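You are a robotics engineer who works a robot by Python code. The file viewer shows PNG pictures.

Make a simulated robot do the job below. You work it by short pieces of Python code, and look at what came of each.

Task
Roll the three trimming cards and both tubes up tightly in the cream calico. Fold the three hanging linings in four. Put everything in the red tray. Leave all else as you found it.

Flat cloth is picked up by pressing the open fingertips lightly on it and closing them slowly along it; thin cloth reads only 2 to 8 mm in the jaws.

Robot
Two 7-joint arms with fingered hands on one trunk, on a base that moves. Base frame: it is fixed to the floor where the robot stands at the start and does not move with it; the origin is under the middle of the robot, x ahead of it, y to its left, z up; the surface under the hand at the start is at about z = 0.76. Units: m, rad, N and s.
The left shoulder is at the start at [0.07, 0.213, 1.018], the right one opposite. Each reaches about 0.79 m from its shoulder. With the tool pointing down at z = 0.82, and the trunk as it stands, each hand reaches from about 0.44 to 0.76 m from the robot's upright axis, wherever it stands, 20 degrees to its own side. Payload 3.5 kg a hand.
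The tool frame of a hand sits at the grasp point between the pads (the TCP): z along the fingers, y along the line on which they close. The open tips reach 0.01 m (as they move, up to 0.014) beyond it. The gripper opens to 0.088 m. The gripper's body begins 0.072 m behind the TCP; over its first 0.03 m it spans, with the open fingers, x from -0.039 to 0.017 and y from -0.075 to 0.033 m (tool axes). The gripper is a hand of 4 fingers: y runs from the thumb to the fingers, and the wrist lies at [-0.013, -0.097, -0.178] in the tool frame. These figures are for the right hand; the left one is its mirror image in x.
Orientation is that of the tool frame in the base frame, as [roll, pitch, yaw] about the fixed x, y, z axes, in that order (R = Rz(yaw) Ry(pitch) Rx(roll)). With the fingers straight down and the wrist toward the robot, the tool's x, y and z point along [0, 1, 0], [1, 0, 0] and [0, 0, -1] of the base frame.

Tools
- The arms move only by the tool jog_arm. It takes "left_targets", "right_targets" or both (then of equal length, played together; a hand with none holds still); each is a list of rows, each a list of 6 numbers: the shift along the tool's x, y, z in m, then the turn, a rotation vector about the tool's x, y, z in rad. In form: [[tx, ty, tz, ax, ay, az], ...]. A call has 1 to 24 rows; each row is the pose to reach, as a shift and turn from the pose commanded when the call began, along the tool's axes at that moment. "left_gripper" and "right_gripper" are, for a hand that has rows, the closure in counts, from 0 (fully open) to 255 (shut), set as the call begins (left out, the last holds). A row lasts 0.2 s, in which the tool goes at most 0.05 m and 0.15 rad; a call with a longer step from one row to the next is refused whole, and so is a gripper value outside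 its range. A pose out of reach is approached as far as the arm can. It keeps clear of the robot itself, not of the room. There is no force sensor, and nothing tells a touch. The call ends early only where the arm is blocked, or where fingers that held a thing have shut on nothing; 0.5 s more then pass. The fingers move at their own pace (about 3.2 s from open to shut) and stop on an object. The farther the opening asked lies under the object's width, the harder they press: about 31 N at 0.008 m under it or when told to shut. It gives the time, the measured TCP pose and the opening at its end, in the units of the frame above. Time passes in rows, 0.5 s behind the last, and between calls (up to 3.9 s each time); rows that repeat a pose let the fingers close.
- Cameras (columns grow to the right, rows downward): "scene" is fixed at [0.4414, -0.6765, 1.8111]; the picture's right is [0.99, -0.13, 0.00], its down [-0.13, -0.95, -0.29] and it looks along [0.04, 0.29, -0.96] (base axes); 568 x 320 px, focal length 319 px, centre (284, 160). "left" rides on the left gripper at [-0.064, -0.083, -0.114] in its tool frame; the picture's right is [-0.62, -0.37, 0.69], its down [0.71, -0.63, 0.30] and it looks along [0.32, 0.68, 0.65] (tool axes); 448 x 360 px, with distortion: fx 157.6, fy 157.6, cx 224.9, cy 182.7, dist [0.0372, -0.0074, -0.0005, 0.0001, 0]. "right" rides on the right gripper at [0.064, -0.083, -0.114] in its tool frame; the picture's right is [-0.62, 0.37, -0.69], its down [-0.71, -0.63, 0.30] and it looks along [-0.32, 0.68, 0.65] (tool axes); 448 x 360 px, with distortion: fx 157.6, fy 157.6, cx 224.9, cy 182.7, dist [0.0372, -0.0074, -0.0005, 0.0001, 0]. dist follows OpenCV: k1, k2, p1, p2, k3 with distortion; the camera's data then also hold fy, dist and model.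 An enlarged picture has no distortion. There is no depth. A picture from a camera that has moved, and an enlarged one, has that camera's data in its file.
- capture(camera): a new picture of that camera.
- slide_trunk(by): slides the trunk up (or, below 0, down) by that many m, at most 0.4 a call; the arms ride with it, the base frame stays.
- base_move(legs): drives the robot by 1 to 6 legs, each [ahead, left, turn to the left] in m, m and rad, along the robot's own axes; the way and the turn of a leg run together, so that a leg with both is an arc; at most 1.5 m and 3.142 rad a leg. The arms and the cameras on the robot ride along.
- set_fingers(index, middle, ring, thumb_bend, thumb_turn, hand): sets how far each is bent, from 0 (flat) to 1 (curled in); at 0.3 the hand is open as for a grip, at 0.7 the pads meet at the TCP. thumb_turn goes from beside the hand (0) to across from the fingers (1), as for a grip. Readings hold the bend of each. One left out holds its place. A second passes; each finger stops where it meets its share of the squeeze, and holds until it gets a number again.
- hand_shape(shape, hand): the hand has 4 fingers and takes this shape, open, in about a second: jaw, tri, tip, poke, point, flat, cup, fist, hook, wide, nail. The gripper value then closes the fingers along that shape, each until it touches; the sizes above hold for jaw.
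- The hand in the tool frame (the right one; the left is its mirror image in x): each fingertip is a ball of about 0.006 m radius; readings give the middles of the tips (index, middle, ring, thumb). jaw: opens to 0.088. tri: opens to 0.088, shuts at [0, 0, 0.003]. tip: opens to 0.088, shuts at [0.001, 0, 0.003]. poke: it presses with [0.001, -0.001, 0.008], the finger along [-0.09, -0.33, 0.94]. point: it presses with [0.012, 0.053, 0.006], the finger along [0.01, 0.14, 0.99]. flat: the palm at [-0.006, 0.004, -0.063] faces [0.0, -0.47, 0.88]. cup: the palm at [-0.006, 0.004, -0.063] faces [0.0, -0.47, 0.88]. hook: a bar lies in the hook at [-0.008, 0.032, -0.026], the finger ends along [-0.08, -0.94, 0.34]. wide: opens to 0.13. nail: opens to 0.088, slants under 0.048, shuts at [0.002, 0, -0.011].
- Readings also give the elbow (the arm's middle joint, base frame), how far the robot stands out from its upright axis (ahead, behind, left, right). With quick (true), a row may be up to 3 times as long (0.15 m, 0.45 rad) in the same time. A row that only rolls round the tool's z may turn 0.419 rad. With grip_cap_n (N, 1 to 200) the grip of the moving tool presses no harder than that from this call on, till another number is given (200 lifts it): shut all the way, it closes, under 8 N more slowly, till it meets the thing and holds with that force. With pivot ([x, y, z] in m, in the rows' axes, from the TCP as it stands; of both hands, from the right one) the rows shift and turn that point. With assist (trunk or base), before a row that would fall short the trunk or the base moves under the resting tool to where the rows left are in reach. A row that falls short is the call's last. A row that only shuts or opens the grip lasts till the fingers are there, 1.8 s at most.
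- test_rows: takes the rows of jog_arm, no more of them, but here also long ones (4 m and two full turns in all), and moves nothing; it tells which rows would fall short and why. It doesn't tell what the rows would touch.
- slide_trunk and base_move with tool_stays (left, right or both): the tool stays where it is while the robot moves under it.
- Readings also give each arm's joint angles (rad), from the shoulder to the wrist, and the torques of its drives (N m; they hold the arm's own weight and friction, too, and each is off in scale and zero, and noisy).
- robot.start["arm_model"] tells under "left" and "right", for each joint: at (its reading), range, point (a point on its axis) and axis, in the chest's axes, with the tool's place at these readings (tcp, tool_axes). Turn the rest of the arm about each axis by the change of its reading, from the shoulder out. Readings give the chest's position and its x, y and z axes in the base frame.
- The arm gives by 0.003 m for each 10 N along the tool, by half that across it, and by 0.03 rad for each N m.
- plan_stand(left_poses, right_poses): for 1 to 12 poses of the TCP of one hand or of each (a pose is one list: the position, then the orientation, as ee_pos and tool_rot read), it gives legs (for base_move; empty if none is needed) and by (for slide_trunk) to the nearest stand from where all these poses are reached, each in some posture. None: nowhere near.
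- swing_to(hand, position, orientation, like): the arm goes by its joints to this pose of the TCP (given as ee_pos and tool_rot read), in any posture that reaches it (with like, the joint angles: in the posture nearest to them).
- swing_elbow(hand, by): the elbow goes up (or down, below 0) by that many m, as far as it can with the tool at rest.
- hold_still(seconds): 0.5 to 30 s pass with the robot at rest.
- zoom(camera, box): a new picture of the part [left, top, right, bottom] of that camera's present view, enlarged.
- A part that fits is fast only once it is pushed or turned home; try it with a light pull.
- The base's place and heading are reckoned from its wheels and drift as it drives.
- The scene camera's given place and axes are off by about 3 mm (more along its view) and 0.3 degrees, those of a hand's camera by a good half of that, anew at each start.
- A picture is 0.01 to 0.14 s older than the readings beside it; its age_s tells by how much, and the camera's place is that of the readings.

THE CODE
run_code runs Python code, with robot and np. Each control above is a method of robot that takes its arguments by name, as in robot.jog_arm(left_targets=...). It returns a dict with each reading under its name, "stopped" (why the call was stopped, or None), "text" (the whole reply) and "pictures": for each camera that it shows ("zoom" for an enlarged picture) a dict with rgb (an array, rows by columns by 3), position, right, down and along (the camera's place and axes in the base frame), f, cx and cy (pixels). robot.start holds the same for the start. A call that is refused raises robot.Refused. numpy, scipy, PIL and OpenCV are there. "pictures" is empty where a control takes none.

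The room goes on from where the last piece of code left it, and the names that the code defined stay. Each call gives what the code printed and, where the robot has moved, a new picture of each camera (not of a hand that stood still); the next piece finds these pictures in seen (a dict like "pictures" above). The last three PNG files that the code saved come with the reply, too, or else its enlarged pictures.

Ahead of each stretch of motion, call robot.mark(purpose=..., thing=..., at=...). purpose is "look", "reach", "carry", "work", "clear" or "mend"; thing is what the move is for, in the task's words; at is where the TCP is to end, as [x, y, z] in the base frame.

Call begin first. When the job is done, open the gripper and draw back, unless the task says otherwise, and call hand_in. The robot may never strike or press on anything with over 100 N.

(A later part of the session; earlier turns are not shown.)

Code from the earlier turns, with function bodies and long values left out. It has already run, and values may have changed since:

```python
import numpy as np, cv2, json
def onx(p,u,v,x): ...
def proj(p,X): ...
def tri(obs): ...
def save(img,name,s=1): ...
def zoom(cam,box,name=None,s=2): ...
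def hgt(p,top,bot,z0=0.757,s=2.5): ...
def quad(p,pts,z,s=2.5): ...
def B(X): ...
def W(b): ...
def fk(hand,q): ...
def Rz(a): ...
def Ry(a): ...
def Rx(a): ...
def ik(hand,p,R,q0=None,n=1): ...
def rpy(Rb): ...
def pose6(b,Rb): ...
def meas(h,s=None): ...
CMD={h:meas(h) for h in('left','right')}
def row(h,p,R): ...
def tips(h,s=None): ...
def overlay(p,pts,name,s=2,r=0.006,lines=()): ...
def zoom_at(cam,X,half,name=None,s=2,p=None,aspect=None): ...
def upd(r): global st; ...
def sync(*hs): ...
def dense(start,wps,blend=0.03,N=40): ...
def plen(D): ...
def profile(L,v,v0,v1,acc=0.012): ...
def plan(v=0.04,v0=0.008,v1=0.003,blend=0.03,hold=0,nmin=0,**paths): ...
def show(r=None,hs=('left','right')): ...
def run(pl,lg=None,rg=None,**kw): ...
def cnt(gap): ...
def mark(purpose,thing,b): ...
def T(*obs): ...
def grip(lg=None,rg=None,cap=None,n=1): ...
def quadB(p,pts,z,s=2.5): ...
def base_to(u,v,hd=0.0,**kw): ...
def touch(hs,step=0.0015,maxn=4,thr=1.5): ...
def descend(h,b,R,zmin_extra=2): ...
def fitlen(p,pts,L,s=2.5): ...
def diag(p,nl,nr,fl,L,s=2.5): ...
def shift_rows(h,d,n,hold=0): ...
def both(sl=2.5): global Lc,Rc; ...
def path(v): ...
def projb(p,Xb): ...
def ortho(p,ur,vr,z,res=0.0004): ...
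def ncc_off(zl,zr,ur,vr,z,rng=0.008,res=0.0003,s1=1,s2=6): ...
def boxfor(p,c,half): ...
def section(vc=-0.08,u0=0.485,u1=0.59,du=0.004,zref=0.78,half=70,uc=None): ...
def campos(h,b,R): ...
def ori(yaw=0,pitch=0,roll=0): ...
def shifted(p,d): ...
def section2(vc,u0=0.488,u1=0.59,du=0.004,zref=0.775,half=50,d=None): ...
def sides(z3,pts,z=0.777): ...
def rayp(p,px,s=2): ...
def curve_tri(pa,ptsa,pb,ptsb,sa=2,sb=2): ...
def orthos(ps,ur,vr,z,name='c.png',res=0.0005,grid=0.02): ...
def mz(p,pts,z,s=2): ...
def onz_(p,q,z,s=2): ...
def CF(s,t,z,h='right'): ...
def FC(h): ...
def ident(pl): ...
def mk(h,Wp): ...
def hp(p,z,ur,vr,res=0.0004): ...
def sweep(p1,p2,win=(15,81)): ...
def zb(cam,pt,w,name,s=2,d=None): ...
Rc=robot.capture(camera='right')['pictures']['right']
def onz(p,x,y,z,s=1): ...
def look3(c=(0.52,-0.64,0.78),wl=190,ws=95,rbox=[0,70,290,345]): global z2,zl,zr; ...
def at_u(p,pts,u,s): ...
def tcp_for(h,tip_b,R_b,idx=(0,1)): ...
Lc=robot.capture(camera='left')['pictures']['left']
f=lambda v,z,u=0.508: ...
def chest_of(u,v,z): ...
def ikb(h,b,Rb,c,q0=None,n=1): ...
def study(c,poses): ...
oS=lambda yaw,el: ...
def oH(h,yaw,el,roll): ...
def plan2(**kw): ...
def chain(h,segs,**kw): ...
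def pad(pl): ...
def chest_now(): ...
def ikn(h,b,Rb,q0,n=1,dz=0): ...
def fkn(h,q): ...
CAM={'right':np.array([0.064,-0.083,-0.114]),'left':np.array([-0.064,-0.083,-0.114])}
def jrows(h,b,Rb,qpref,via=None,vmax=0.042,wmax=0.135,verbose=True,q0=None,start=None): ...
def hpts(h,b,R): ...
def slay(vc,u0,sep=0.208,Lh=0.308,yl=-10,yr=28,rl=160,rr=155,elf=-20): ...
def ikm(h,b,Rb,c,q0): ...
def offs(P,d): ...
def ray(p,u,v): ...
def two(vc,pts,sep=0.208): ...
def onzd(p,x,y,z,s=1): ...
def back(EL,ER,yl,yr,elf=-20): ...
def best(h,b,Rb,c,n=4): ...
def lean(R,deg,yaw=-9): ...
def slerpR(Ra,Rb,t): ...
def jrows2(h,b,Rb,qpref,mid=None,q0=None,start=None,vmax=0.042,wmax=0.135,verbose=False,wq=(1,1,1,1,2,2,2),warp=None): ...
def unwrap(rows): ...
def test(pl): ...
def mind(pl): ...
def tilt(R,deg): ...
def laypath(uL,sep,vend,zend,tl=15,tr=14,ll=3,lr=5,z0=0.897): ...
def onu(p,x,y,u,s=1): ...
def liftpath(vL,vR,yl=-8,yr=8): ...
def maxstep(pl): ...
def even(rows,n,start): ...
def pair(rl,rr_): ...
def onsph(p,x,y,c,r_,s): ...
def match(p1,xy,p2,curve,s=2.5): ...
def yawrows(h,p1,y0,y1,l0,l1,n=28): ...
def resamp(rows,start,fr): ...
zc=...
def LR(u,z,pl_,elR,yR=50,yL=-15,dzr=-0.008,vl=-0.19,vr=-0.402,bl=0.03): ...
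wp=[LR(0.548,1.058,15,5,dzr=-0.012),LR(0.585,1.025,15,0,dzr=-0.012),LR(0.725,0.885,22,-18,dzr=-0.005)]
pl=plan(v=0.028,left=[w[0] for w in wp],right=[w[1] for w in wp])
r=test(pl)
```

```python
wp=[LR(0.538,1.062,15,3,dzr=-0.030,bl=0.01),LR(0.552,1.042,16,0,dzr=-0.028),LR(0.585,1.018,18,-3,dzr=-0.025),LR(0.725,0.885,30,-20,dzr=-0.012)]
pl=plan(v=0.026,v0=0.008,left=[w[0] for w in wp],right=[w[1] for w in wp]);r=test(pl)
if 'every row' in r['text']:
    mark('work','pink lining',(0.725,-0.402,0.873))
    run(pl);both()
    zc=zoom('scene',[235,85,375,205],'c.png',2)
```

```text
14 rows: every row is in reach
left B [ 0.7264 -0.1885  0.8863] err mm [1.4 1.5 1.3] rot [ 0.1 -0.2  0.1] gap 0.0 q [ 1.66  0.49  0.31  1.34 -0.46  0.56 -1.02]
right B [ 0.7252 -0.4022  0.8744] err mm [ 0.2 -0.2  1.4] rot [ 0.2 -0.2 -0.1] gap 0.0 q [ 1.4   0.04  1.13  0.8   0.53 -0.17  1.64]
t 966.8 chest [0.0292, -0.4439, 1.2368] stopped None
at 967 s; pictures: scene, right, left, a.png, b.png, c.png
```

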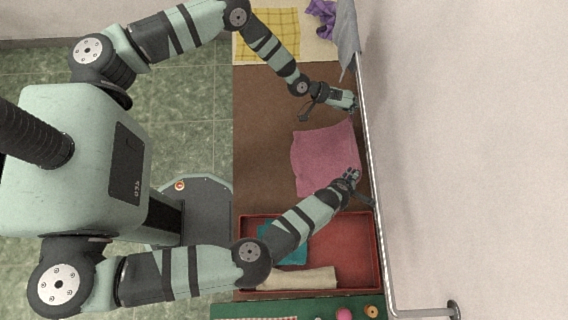

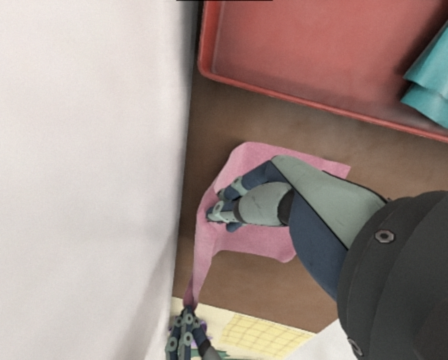

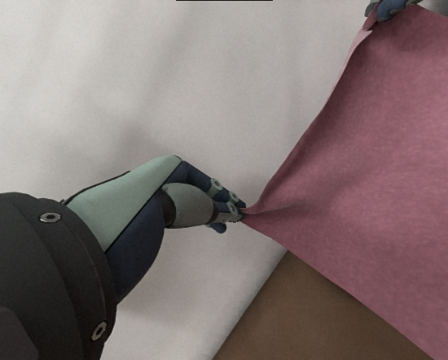

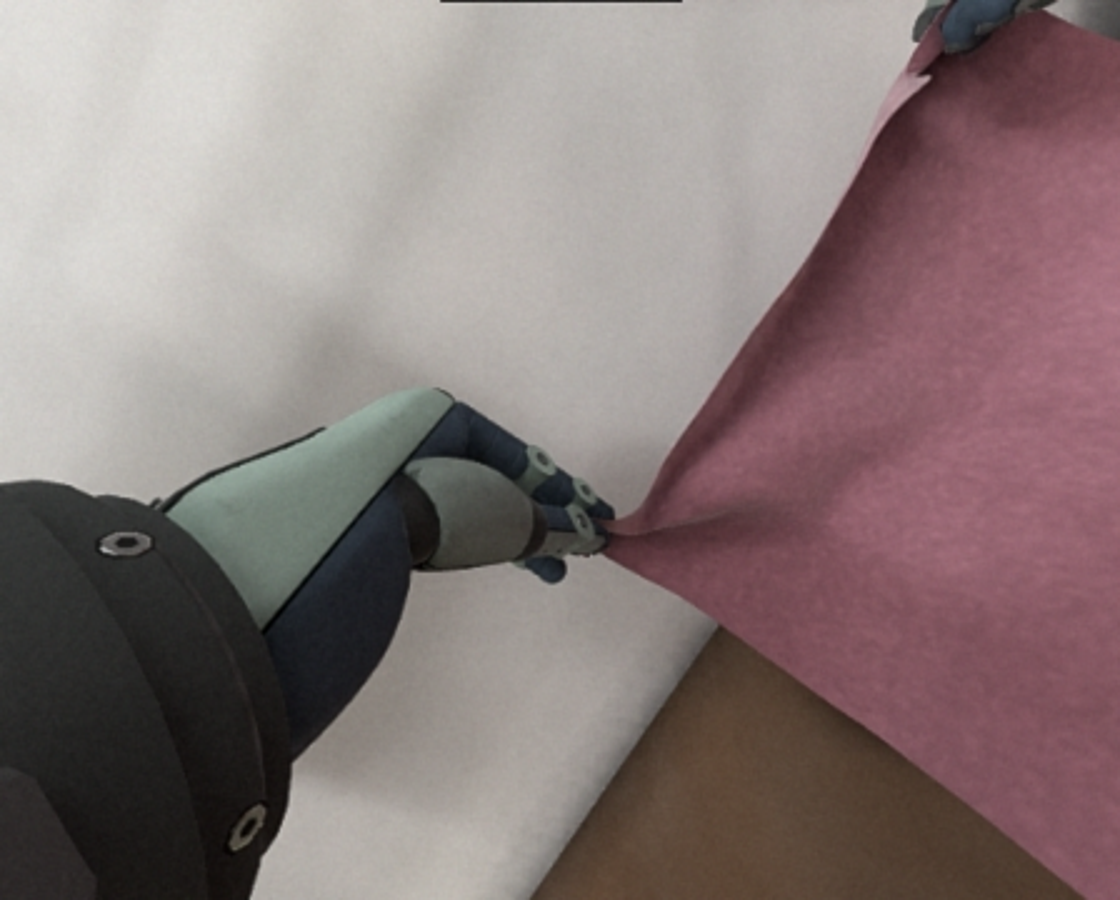

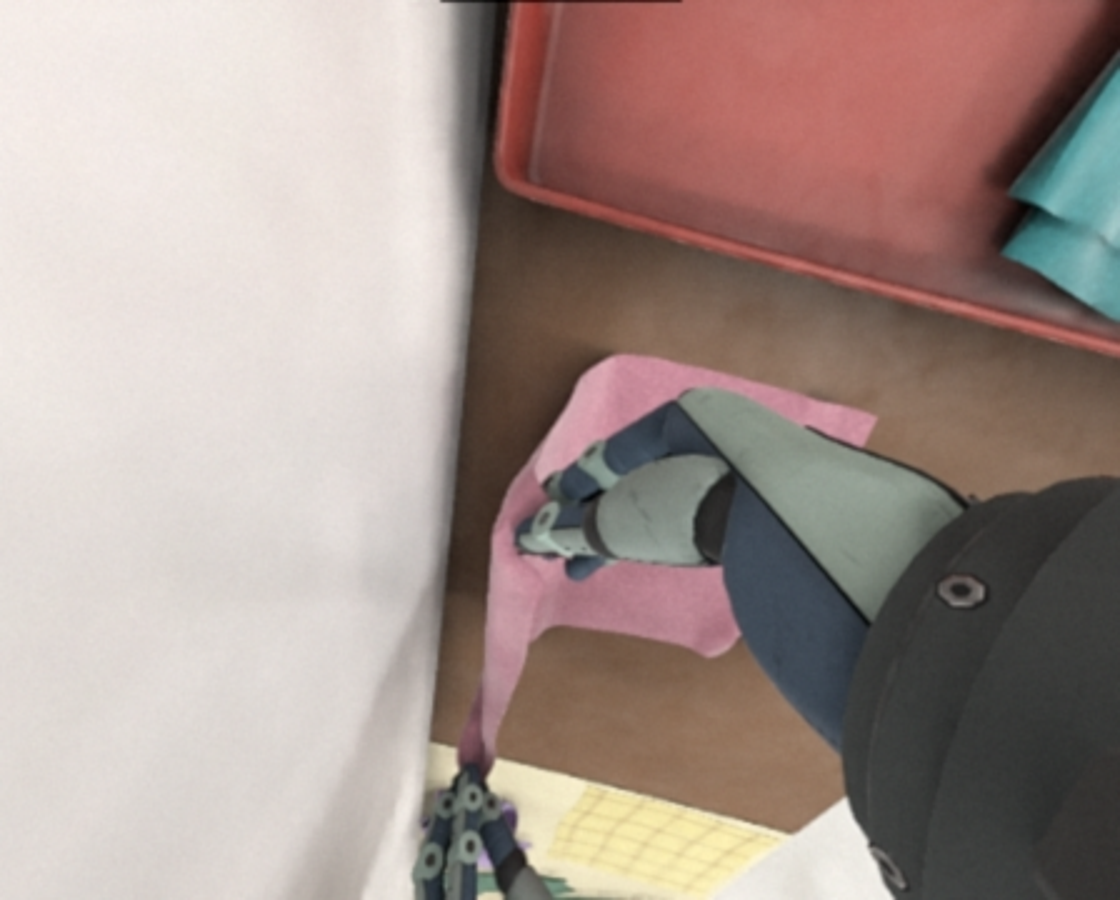

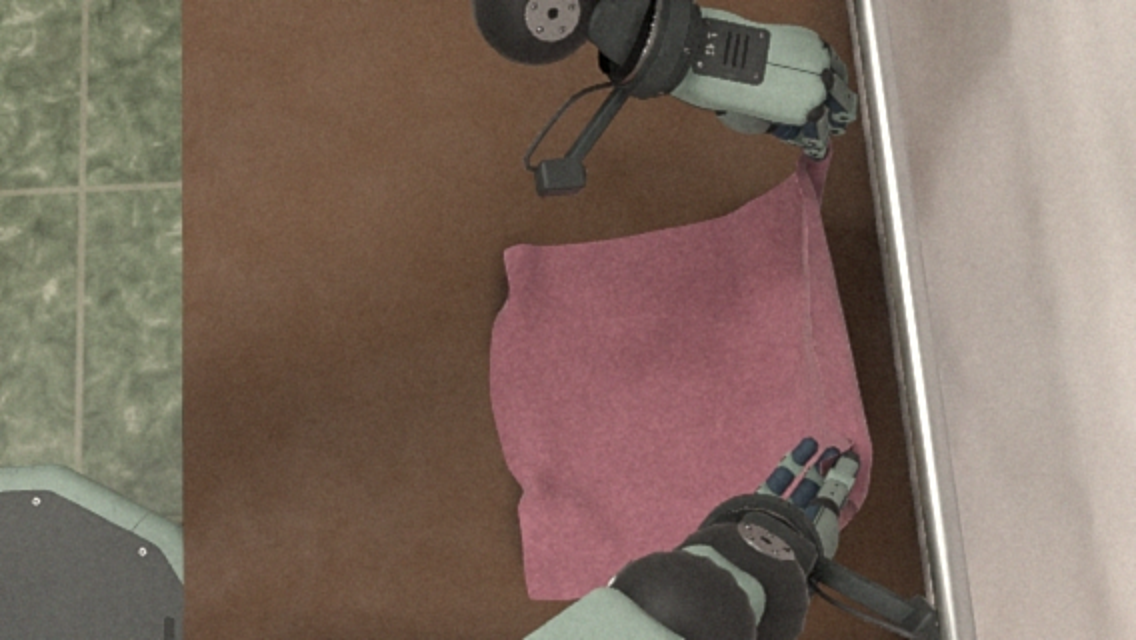

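```python
for p in [(503,250),(490,360),(522,490),(528,600),(620,240),(720,217)]: print(p,onz(zc,*p,0.761,2))
print('R cam',onzd(Rc,877,417,0.761,2.5),onzd(Rc,710,657,0.761,2.5),onzd(Rc,620,354,0.761,2.5),onzd(Rc,560,627,0.761,2.5))
z1=zoom('scene',[270,122,330,168],'a.png',2)
z2=zoom('scene',[270,158,330,204],'b.png',2)
z3=zoom('right',[240,220,320,285],'c.png',2)
```

```text
(503, 250) [ 0.549 -0.211  0.761]
(490, 360) [ 0.536 -0.287  0.761]
(522, 490) [ 0.552 -0.375  0.761]
(528, 600) [ 0.551 -0.446  0.761]
(620, 240) [ 0.627 -0.207  0.761]
(720, 217) [ 0.695 -0.194  0.761]
R cam [ 0.5522 -0.442   0.761 ] [ 0.5575 -0.2056  0.761 ] [ 0.7036 -0.4452  0.761 ] [ 0.6907 -0.1981  0.761 ]
at 967 s; pictures: a.png, b.png, c.png
```

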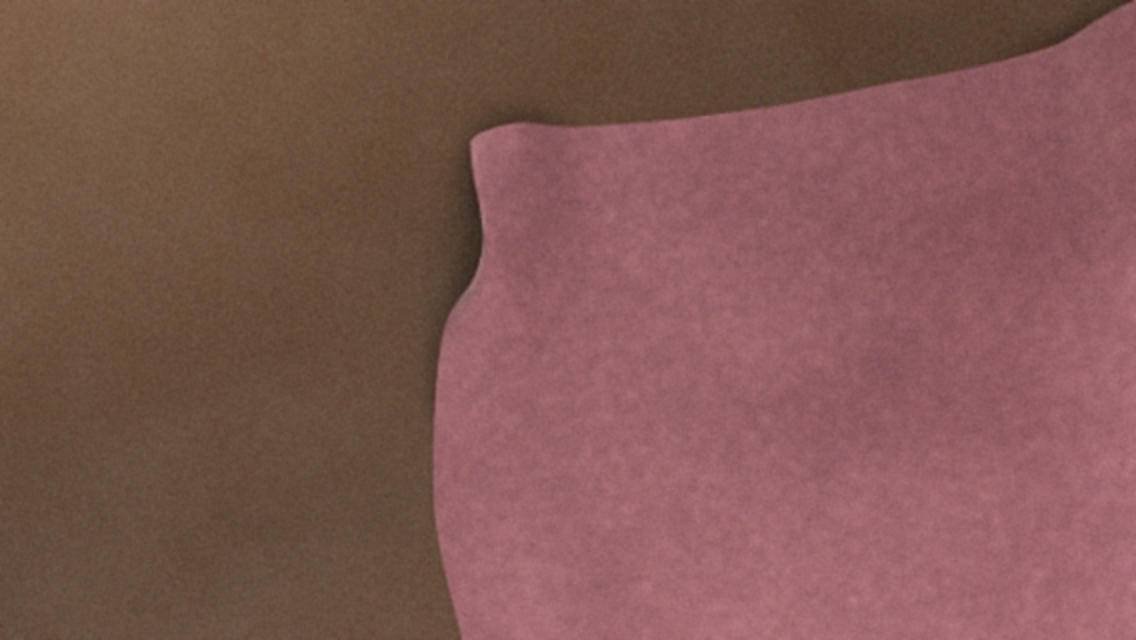

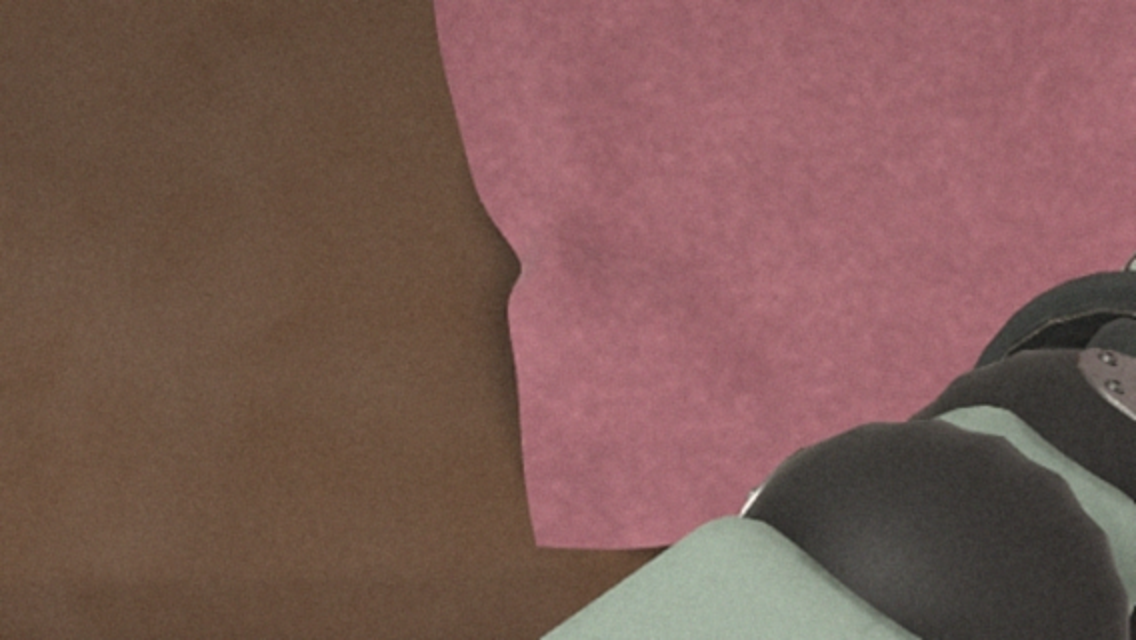

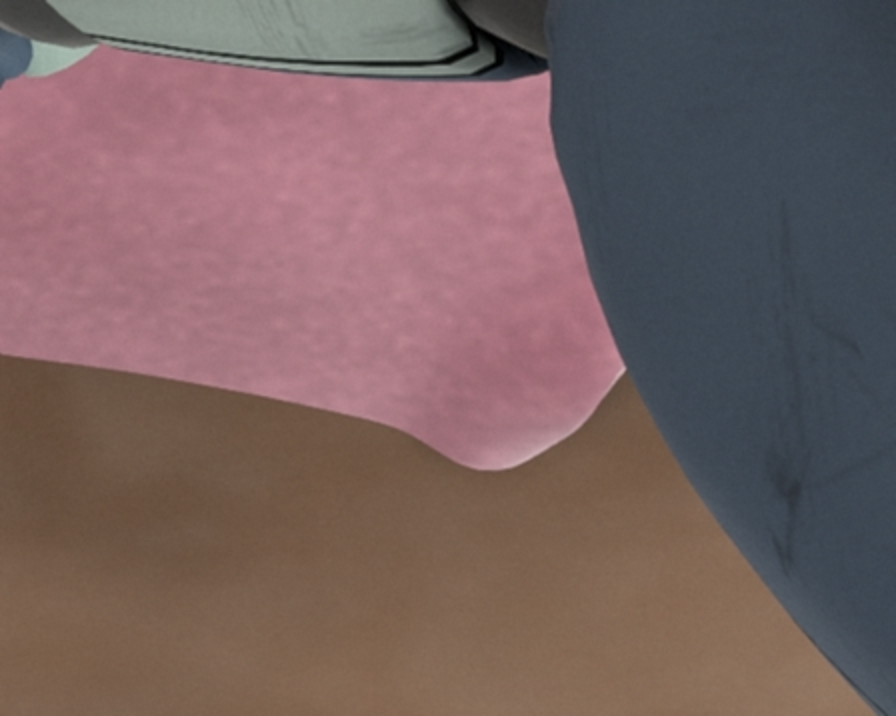

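```python
print(onz(zc,818,155,0.884,2),onz(zc,848,452,0.874,2))
EL=(0.556,-0.208,0.778);ER=(0.580,-0.418,0.789)
RLe=lean(ori(-20),36,0);RRe=oH('right',40,-42,180)
pl=plan(v=0.026,left=[((0.625,-0.201,0.822),lean(ori(-18),34,0)),(EL,RLe)],right=[((0.638,-0.411,0.826),oH('right',45,-35,180)),(ER,RRe)]);r=test(pl)
K=np.array([[x,y,z] for x in(0.02,-0.039) for y,z in((0.033,-0.072),(0.033,-0.102),(0.03,-0.04))])
print((np.array(ER)+K@RRe.T).round(3));print('camL',np.array(EL)+RLe@CAM['left'],'camR',np.array(ER)+RRe@CAM['right'],mind(pl)[-1])
if 'every row' in r['text']:
    mark('work','pink lining',ER)
    run(pl);both()
    zc=zoom('scene',[235,105,355,205],'c.png',2)
```

```text
[ 0.734 -0.209  0.884] [ 0.733 -0.39   0.874]
10 rows: every row is in reach
[[ 0.535 -0.482  0.813]
 [ 0.518 -0.496  0.833]
 [ 0.555 -0.465  0.793]
 [ 0.497 -0.437  0.813]
 [ 0.48  -0.451  0.833]
 [ 0.517 -0.42   0.793]]
camL [ 0.4082 -0.2398  0.8115] camR [ 0.5988 -0.4858  0.927 ] 0.212
left B [ 0.5581 -0.2075  0.779 ] err mm [2.1 0.5 1. ] rot [ 0.  -0.4  0.1] gap 0.0 q [ 1.19  0.46  0.14  1.43 -1.36  0.88 -1.73]
right B [ 0.5798 -0.4173  0.7898] err mm [-0.2  0.7  0.8] rot [ 0.2 -0.1  0.1] gap 0.0 q [1.35 0.03 1.13 1.17 0.9  0.13 2.04]
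t 969.6 chest [0.0281, -0.4435, 1.2376] stopped None
at 970 s; pictures: scene, right, left, a.png, b.png, c.png
```

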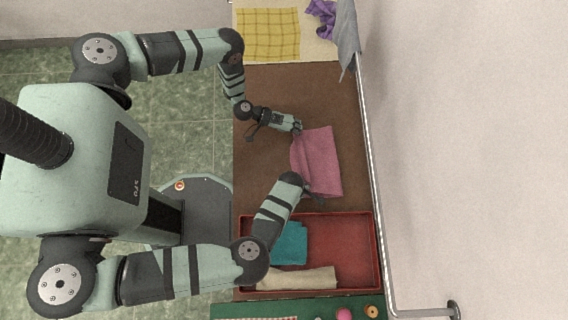

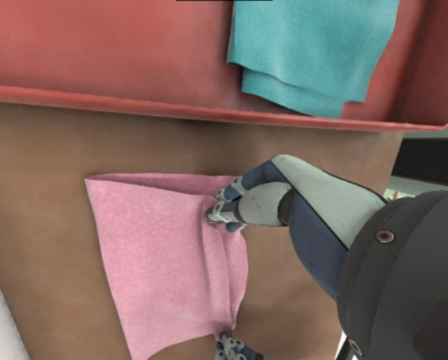

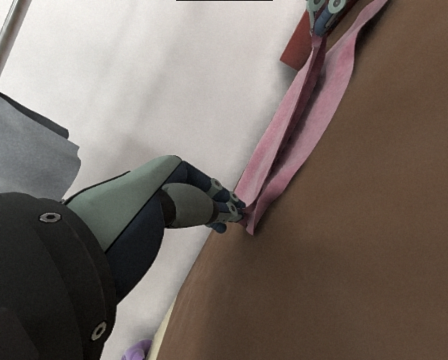

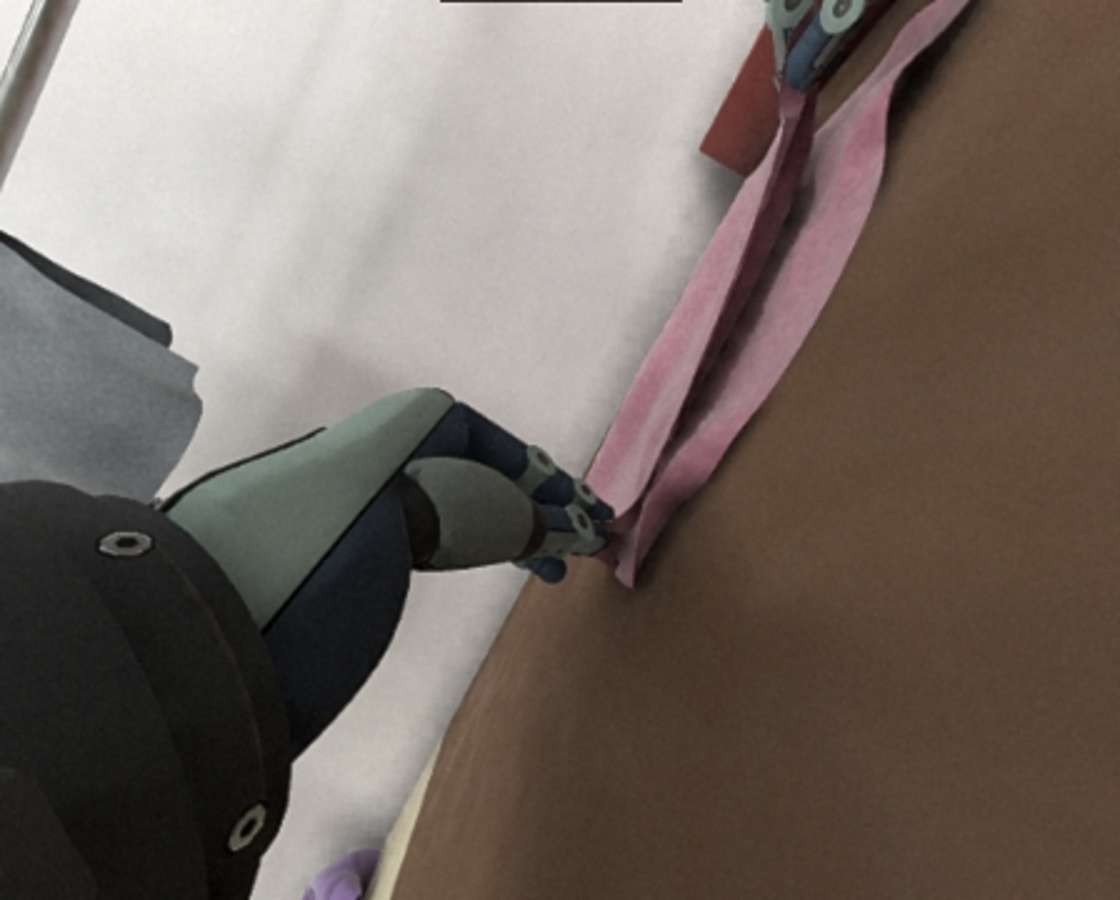

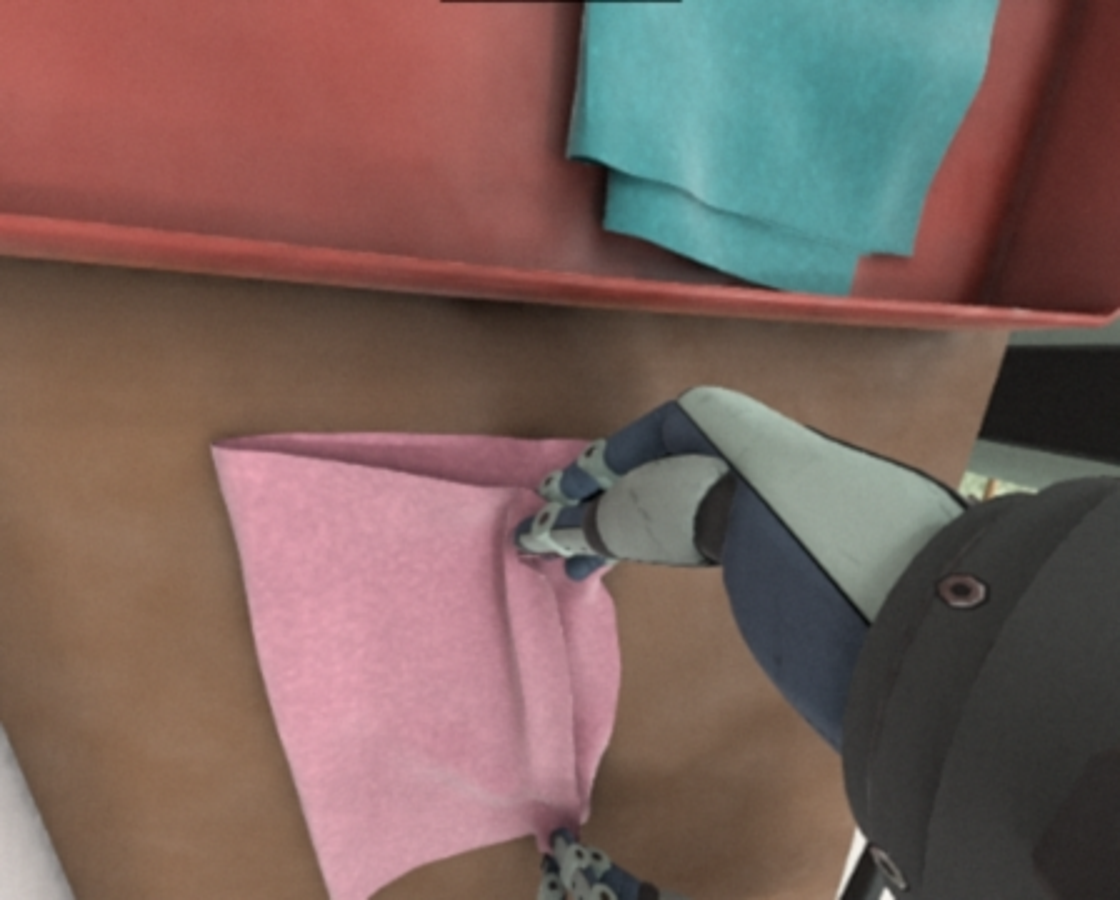

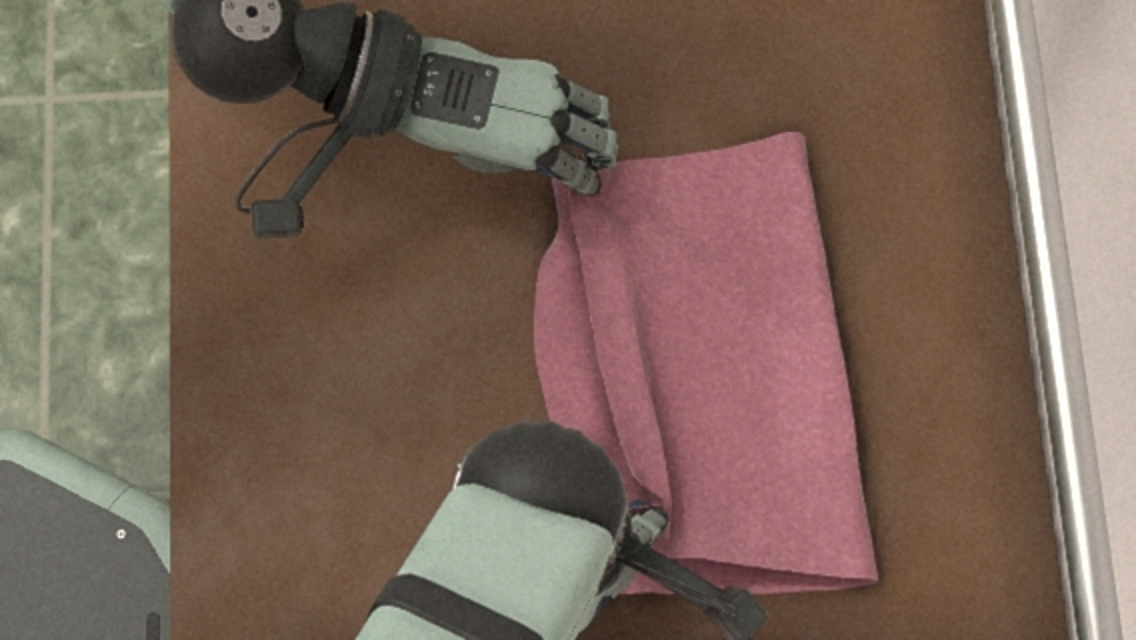

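```python
for nme,p,z in [('foldL',(803,133),.765),('foldR',(878,580),.763),('hem mid low',(535,330),.761),('hem top mid',(596,340),.785),('wave',(640,330),.785),('top R side',(680,558),.78),('low R side',(680,592),.761),('L side',(640,160),.765)]: print(nme,onz(zc,*p,z,2))
print('R cam',onzd(Rc,213,446,0.763,2.5),onzd(Rc,620,670,0.761,2.5),onzd(Rc,570,670,0.785,2.5))
z1=zoom('right',[180,165,270,345],'a.png',2.5)
z2=zoom('left',[220,20,380,250],'b.png',2.5)
```

```text
foldL [ 0.688 -0.196  0.765]
foldR [ 0.704 -0.447  0.763]
hem mid low [ 0.534 -0.302  0.761]
hem top mid [ 0.564 -0.317  0.785]
wave [ 0.588 -0.312  0.785]
top R side [ 0.601 -0.434  0.78 ]
low R side [ 0.601 -0.448  0.761]
L side [ 0.596 -0.208  0.765]
R cam [ 0.6965 -0.4468  0.763 ] [ 0.5313 -0.3158  0.761 ] [ 0.5648 -0.344   0.785 ]
at 970 s; pictures: a.png, b.png
```

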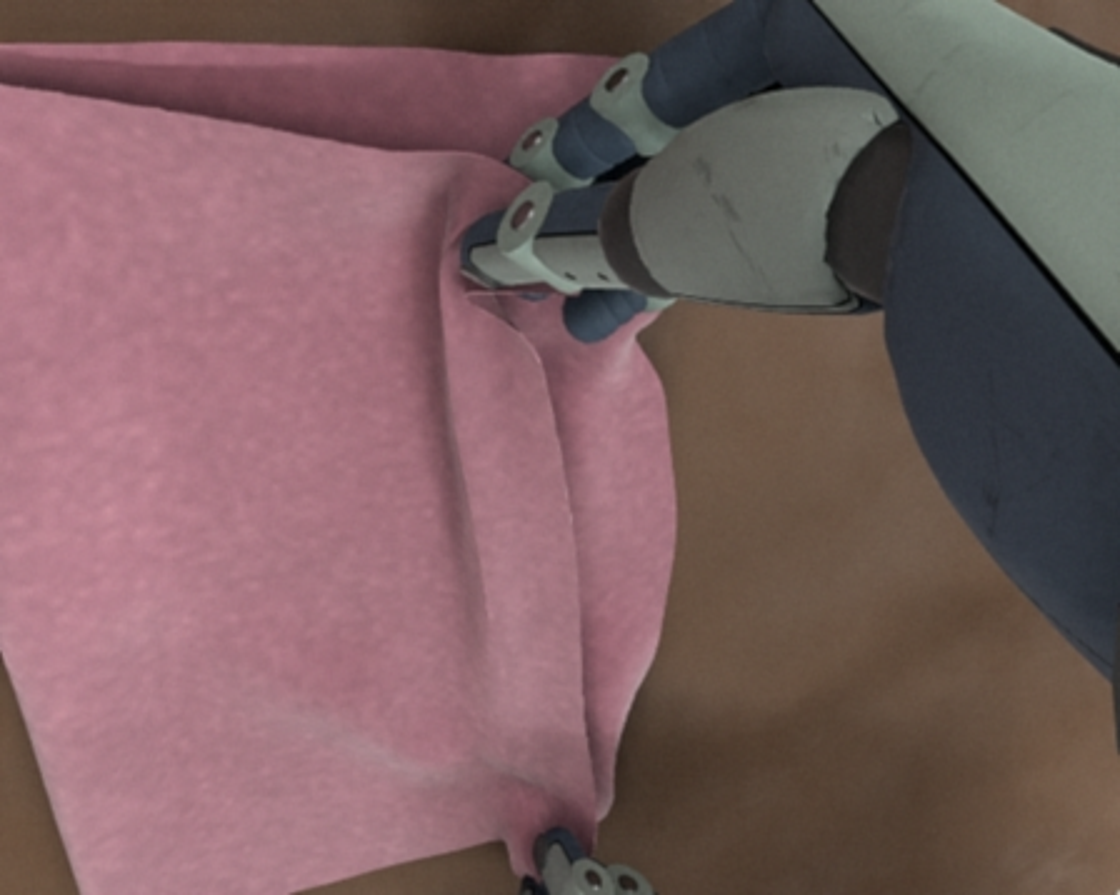

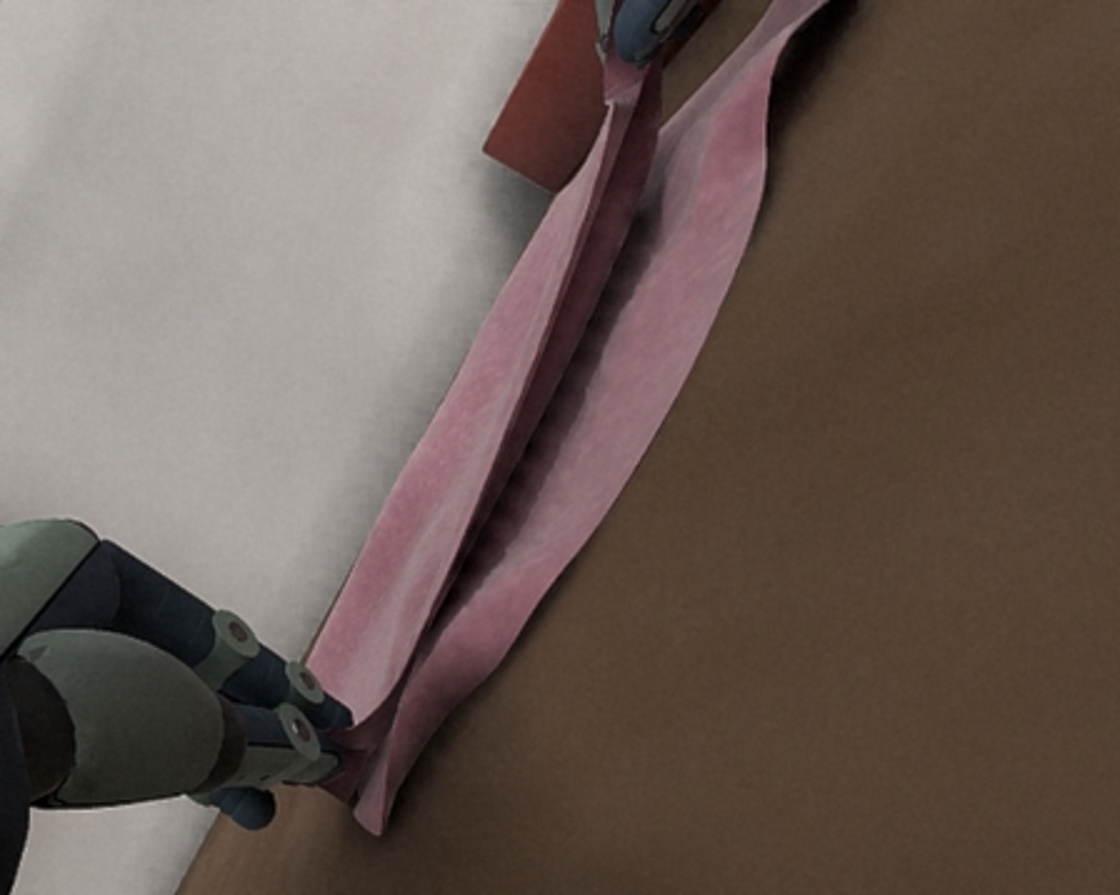

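```python
mark('clear','pink lining',(0.525,-0.428,0.84))
pl={'left':shift_rows('left',np.array([-0.004,0,0]),2,1),'right':shift_rows('right',np.array([-0.006,-0.002,0]),2,1)}
run(pl,lg=cnt(0.018),rg=cnt(0.018))
pL=B(CMD['left'][0]);pR=B(CMD['right'][0])
pl=plan(v=0.02,v0=0.005,left=[(pL+[-0.014,0.008,0.012],RLe),(pL+[-0.025,0.012,0.055],RLe)],right=[(pR+[-0.026,-0.006,0.007],RRe),(pR+[-0.05,-0.008,0.052],RRe)])
run(pl);both()
zc=zoom('scene',[235,105,355,205],'c.png',2)
```

```text
left B [ 0.5537 -0.2074  0.7786] err mm [1.7 0.6 0.6] rot [ 0.1 -0.3  0.1] gap 0.0167 q [ 1.17  0.5   0.2   1.44 -1.36  0.84 -1.78]
right B [ 0.5738 -0.4195  0.7898] err mm [-0.2  0.5  0.8] rot [ 0.2 -0.1  0.1] gap 0.0187 q [1.35 0.04 1.13 1.21 0.9  0.15 2.05]
t 970.7 chest [0.0281, -0.4437, 1.2383] stopped None
left B [ 0.5282 -0.1952  0.834 ] err mm [1.2 0.8 1. ] rot [ 0.1 -0.   0.1] gap 0.0177 q [ 1.23  0.79  0.39  1.79 -1.34  0.64 -2.13]
right B [ 0.5234 -0.4278  0.8424] err mm [-0.6  0.2  1.4] rot [ 0.4 -0.1  0.1] gap 0.0185 q [1.43 0.18 1.23 1.61 1.05 0.28 2.26]
t 972.8 chest [0.0276, -0.4435, 1.238] stopped None
at 973 s; pictures: scene, right, left, a.png, b.png, c.png
```

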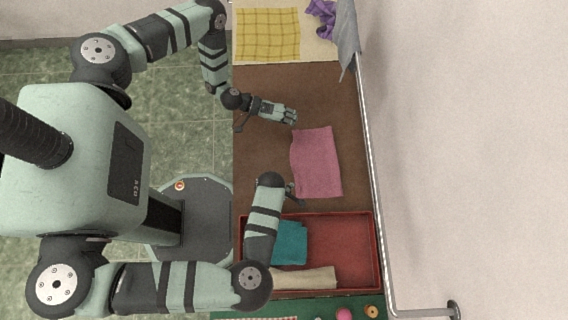

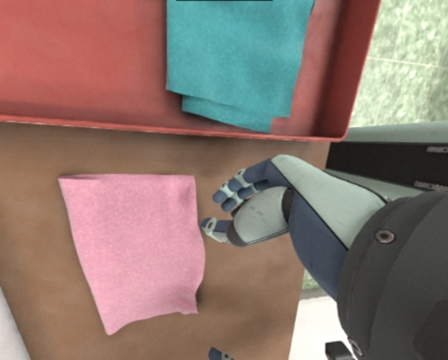

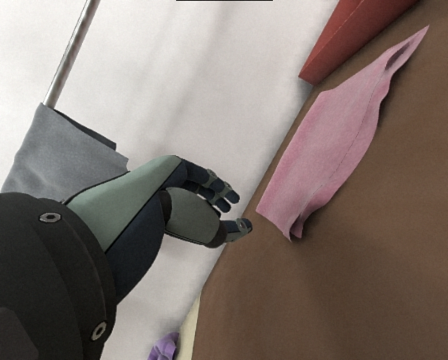

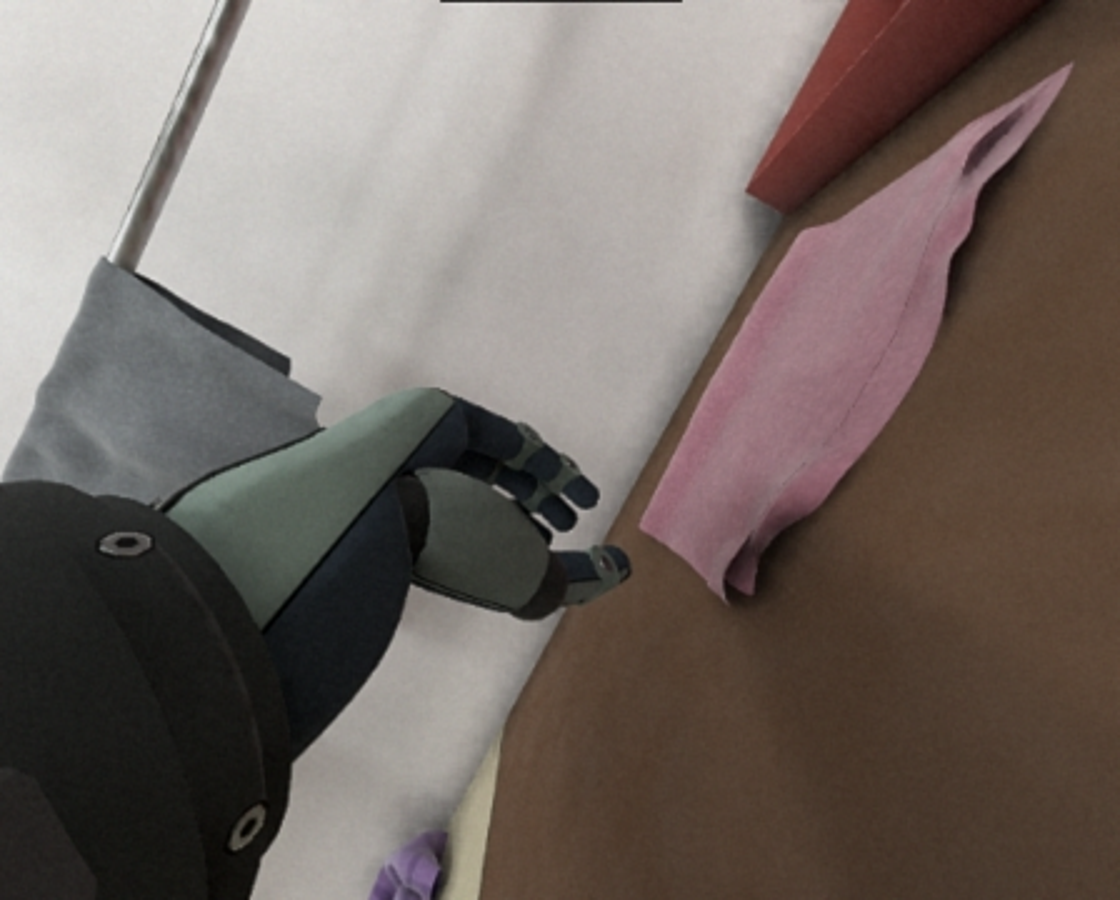

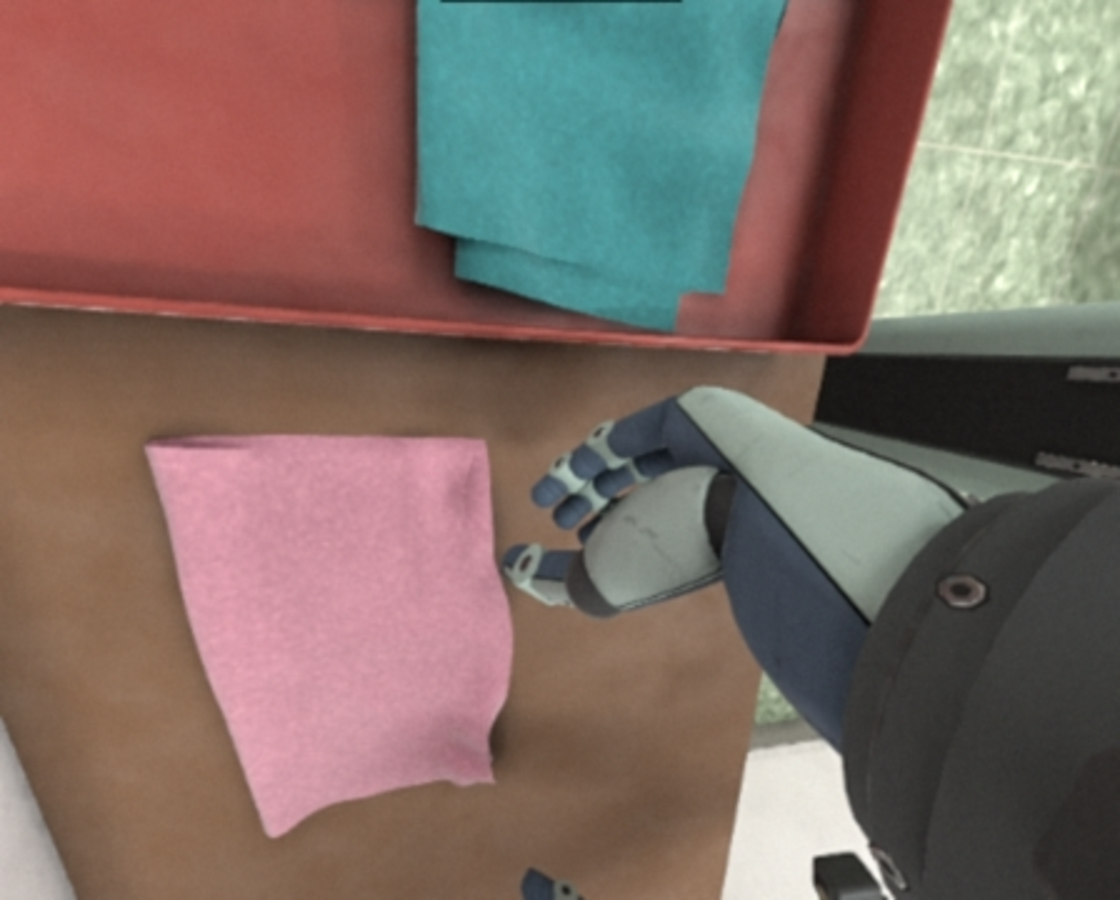

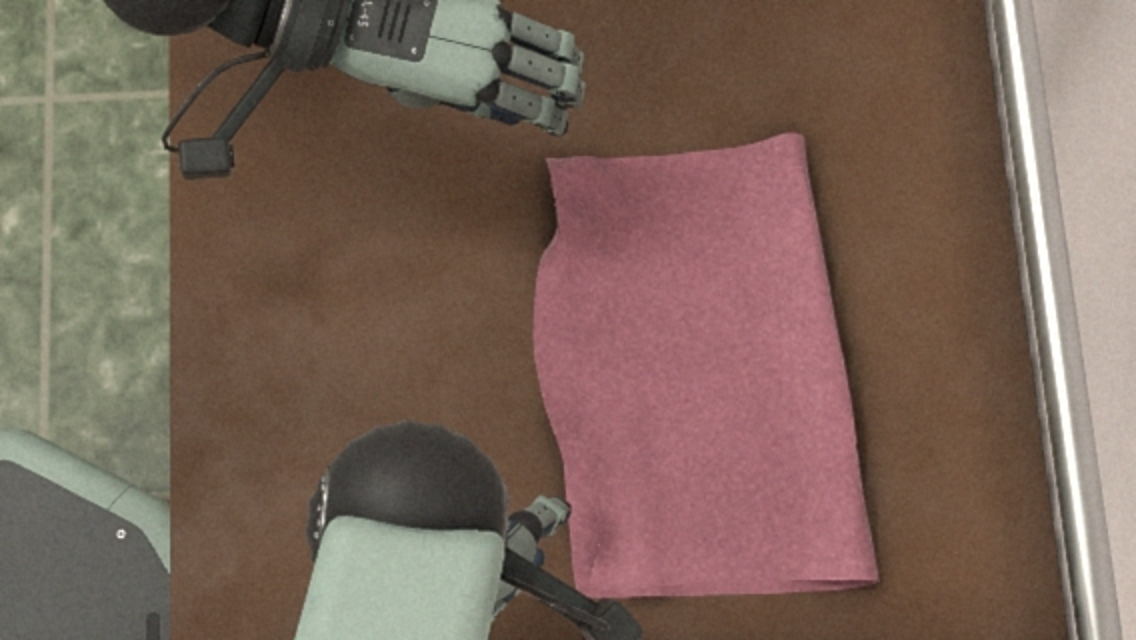

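```python
z2=zoom('left',[270,20,440,250],'b.png',2.5)
z3=zoom('right',[160,165,230,325],'a.png',2.5)
zc=zoom('scene',[275,120,355,202],'c.png',2)
print(z2['rgb'].shape,z3['rgb'].shape)
for p in [(1073,63),(945,310),(905,400),(830,495),(725,602),(640,527),(800,232)]: print('Lcam',p,onzd(Lc,*p,0.761,2.5))
for p in [(935,240),(900,320),(855,402),(810,460)]: print('Lcam top',p,onzd(Lc,*p,0.764,2.5))
for p in [(486,440),(513,640),(493,782),(275,836),(146,445),(190,625)]: print('Rcam',p,onzd(Rc,*p,0.763,2.5))
```

```text
(358, 448, 3) (358, 448, 3)
Lcam (1073, 63) [ 0.5263 -0.415   0.761 ]
Lcam (945, 310) [ 0.5188 -0.3215  0.761 ]
Lcam (905, 400) [ 0.5133 -0.2868  0.761 ]
Lcam (830, 495) [ 0.5209 -0.2482  0.761 ]
Lcam (725, 602) [ 0.5436 -0.1897  0.761 ]
Lcam (640, 527) [ 0.684  -0.1821  0.761 ]
Lcam (800, 232) [ 0.6846 -0.4319  0.761 ]
Lcam top (935, 240) [ 0.5384 -0.3549  0.764 ]
Lcam top (900, 320) [ 0.5322 -0.3198  0.764 ]
Lcam top (855, 402) [ 0.5305 -0.2852  0.764 ]
Lcam top (810, 460) [ 0.5365 -0.2593  0.764 ]
Rcam (486, 440) [ 0.5425 -0.4444  0.763 ]
Rcam (513, 640) [ 0.5297 -0.3104  0.763 ]
Rcam (493, 782) [ 0.5455 -0.1936  0.763 ]
Rcam (275, 836) [ 0.684 -0.185  0.763]
Rcam (146, 445) [ 0.6978 -0.446   0.763 ]
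Rcam (190, 625) [ 0.7002 -0.347   0.763 ]
at 973 s; pictures: b.png, a.png, c.png
```

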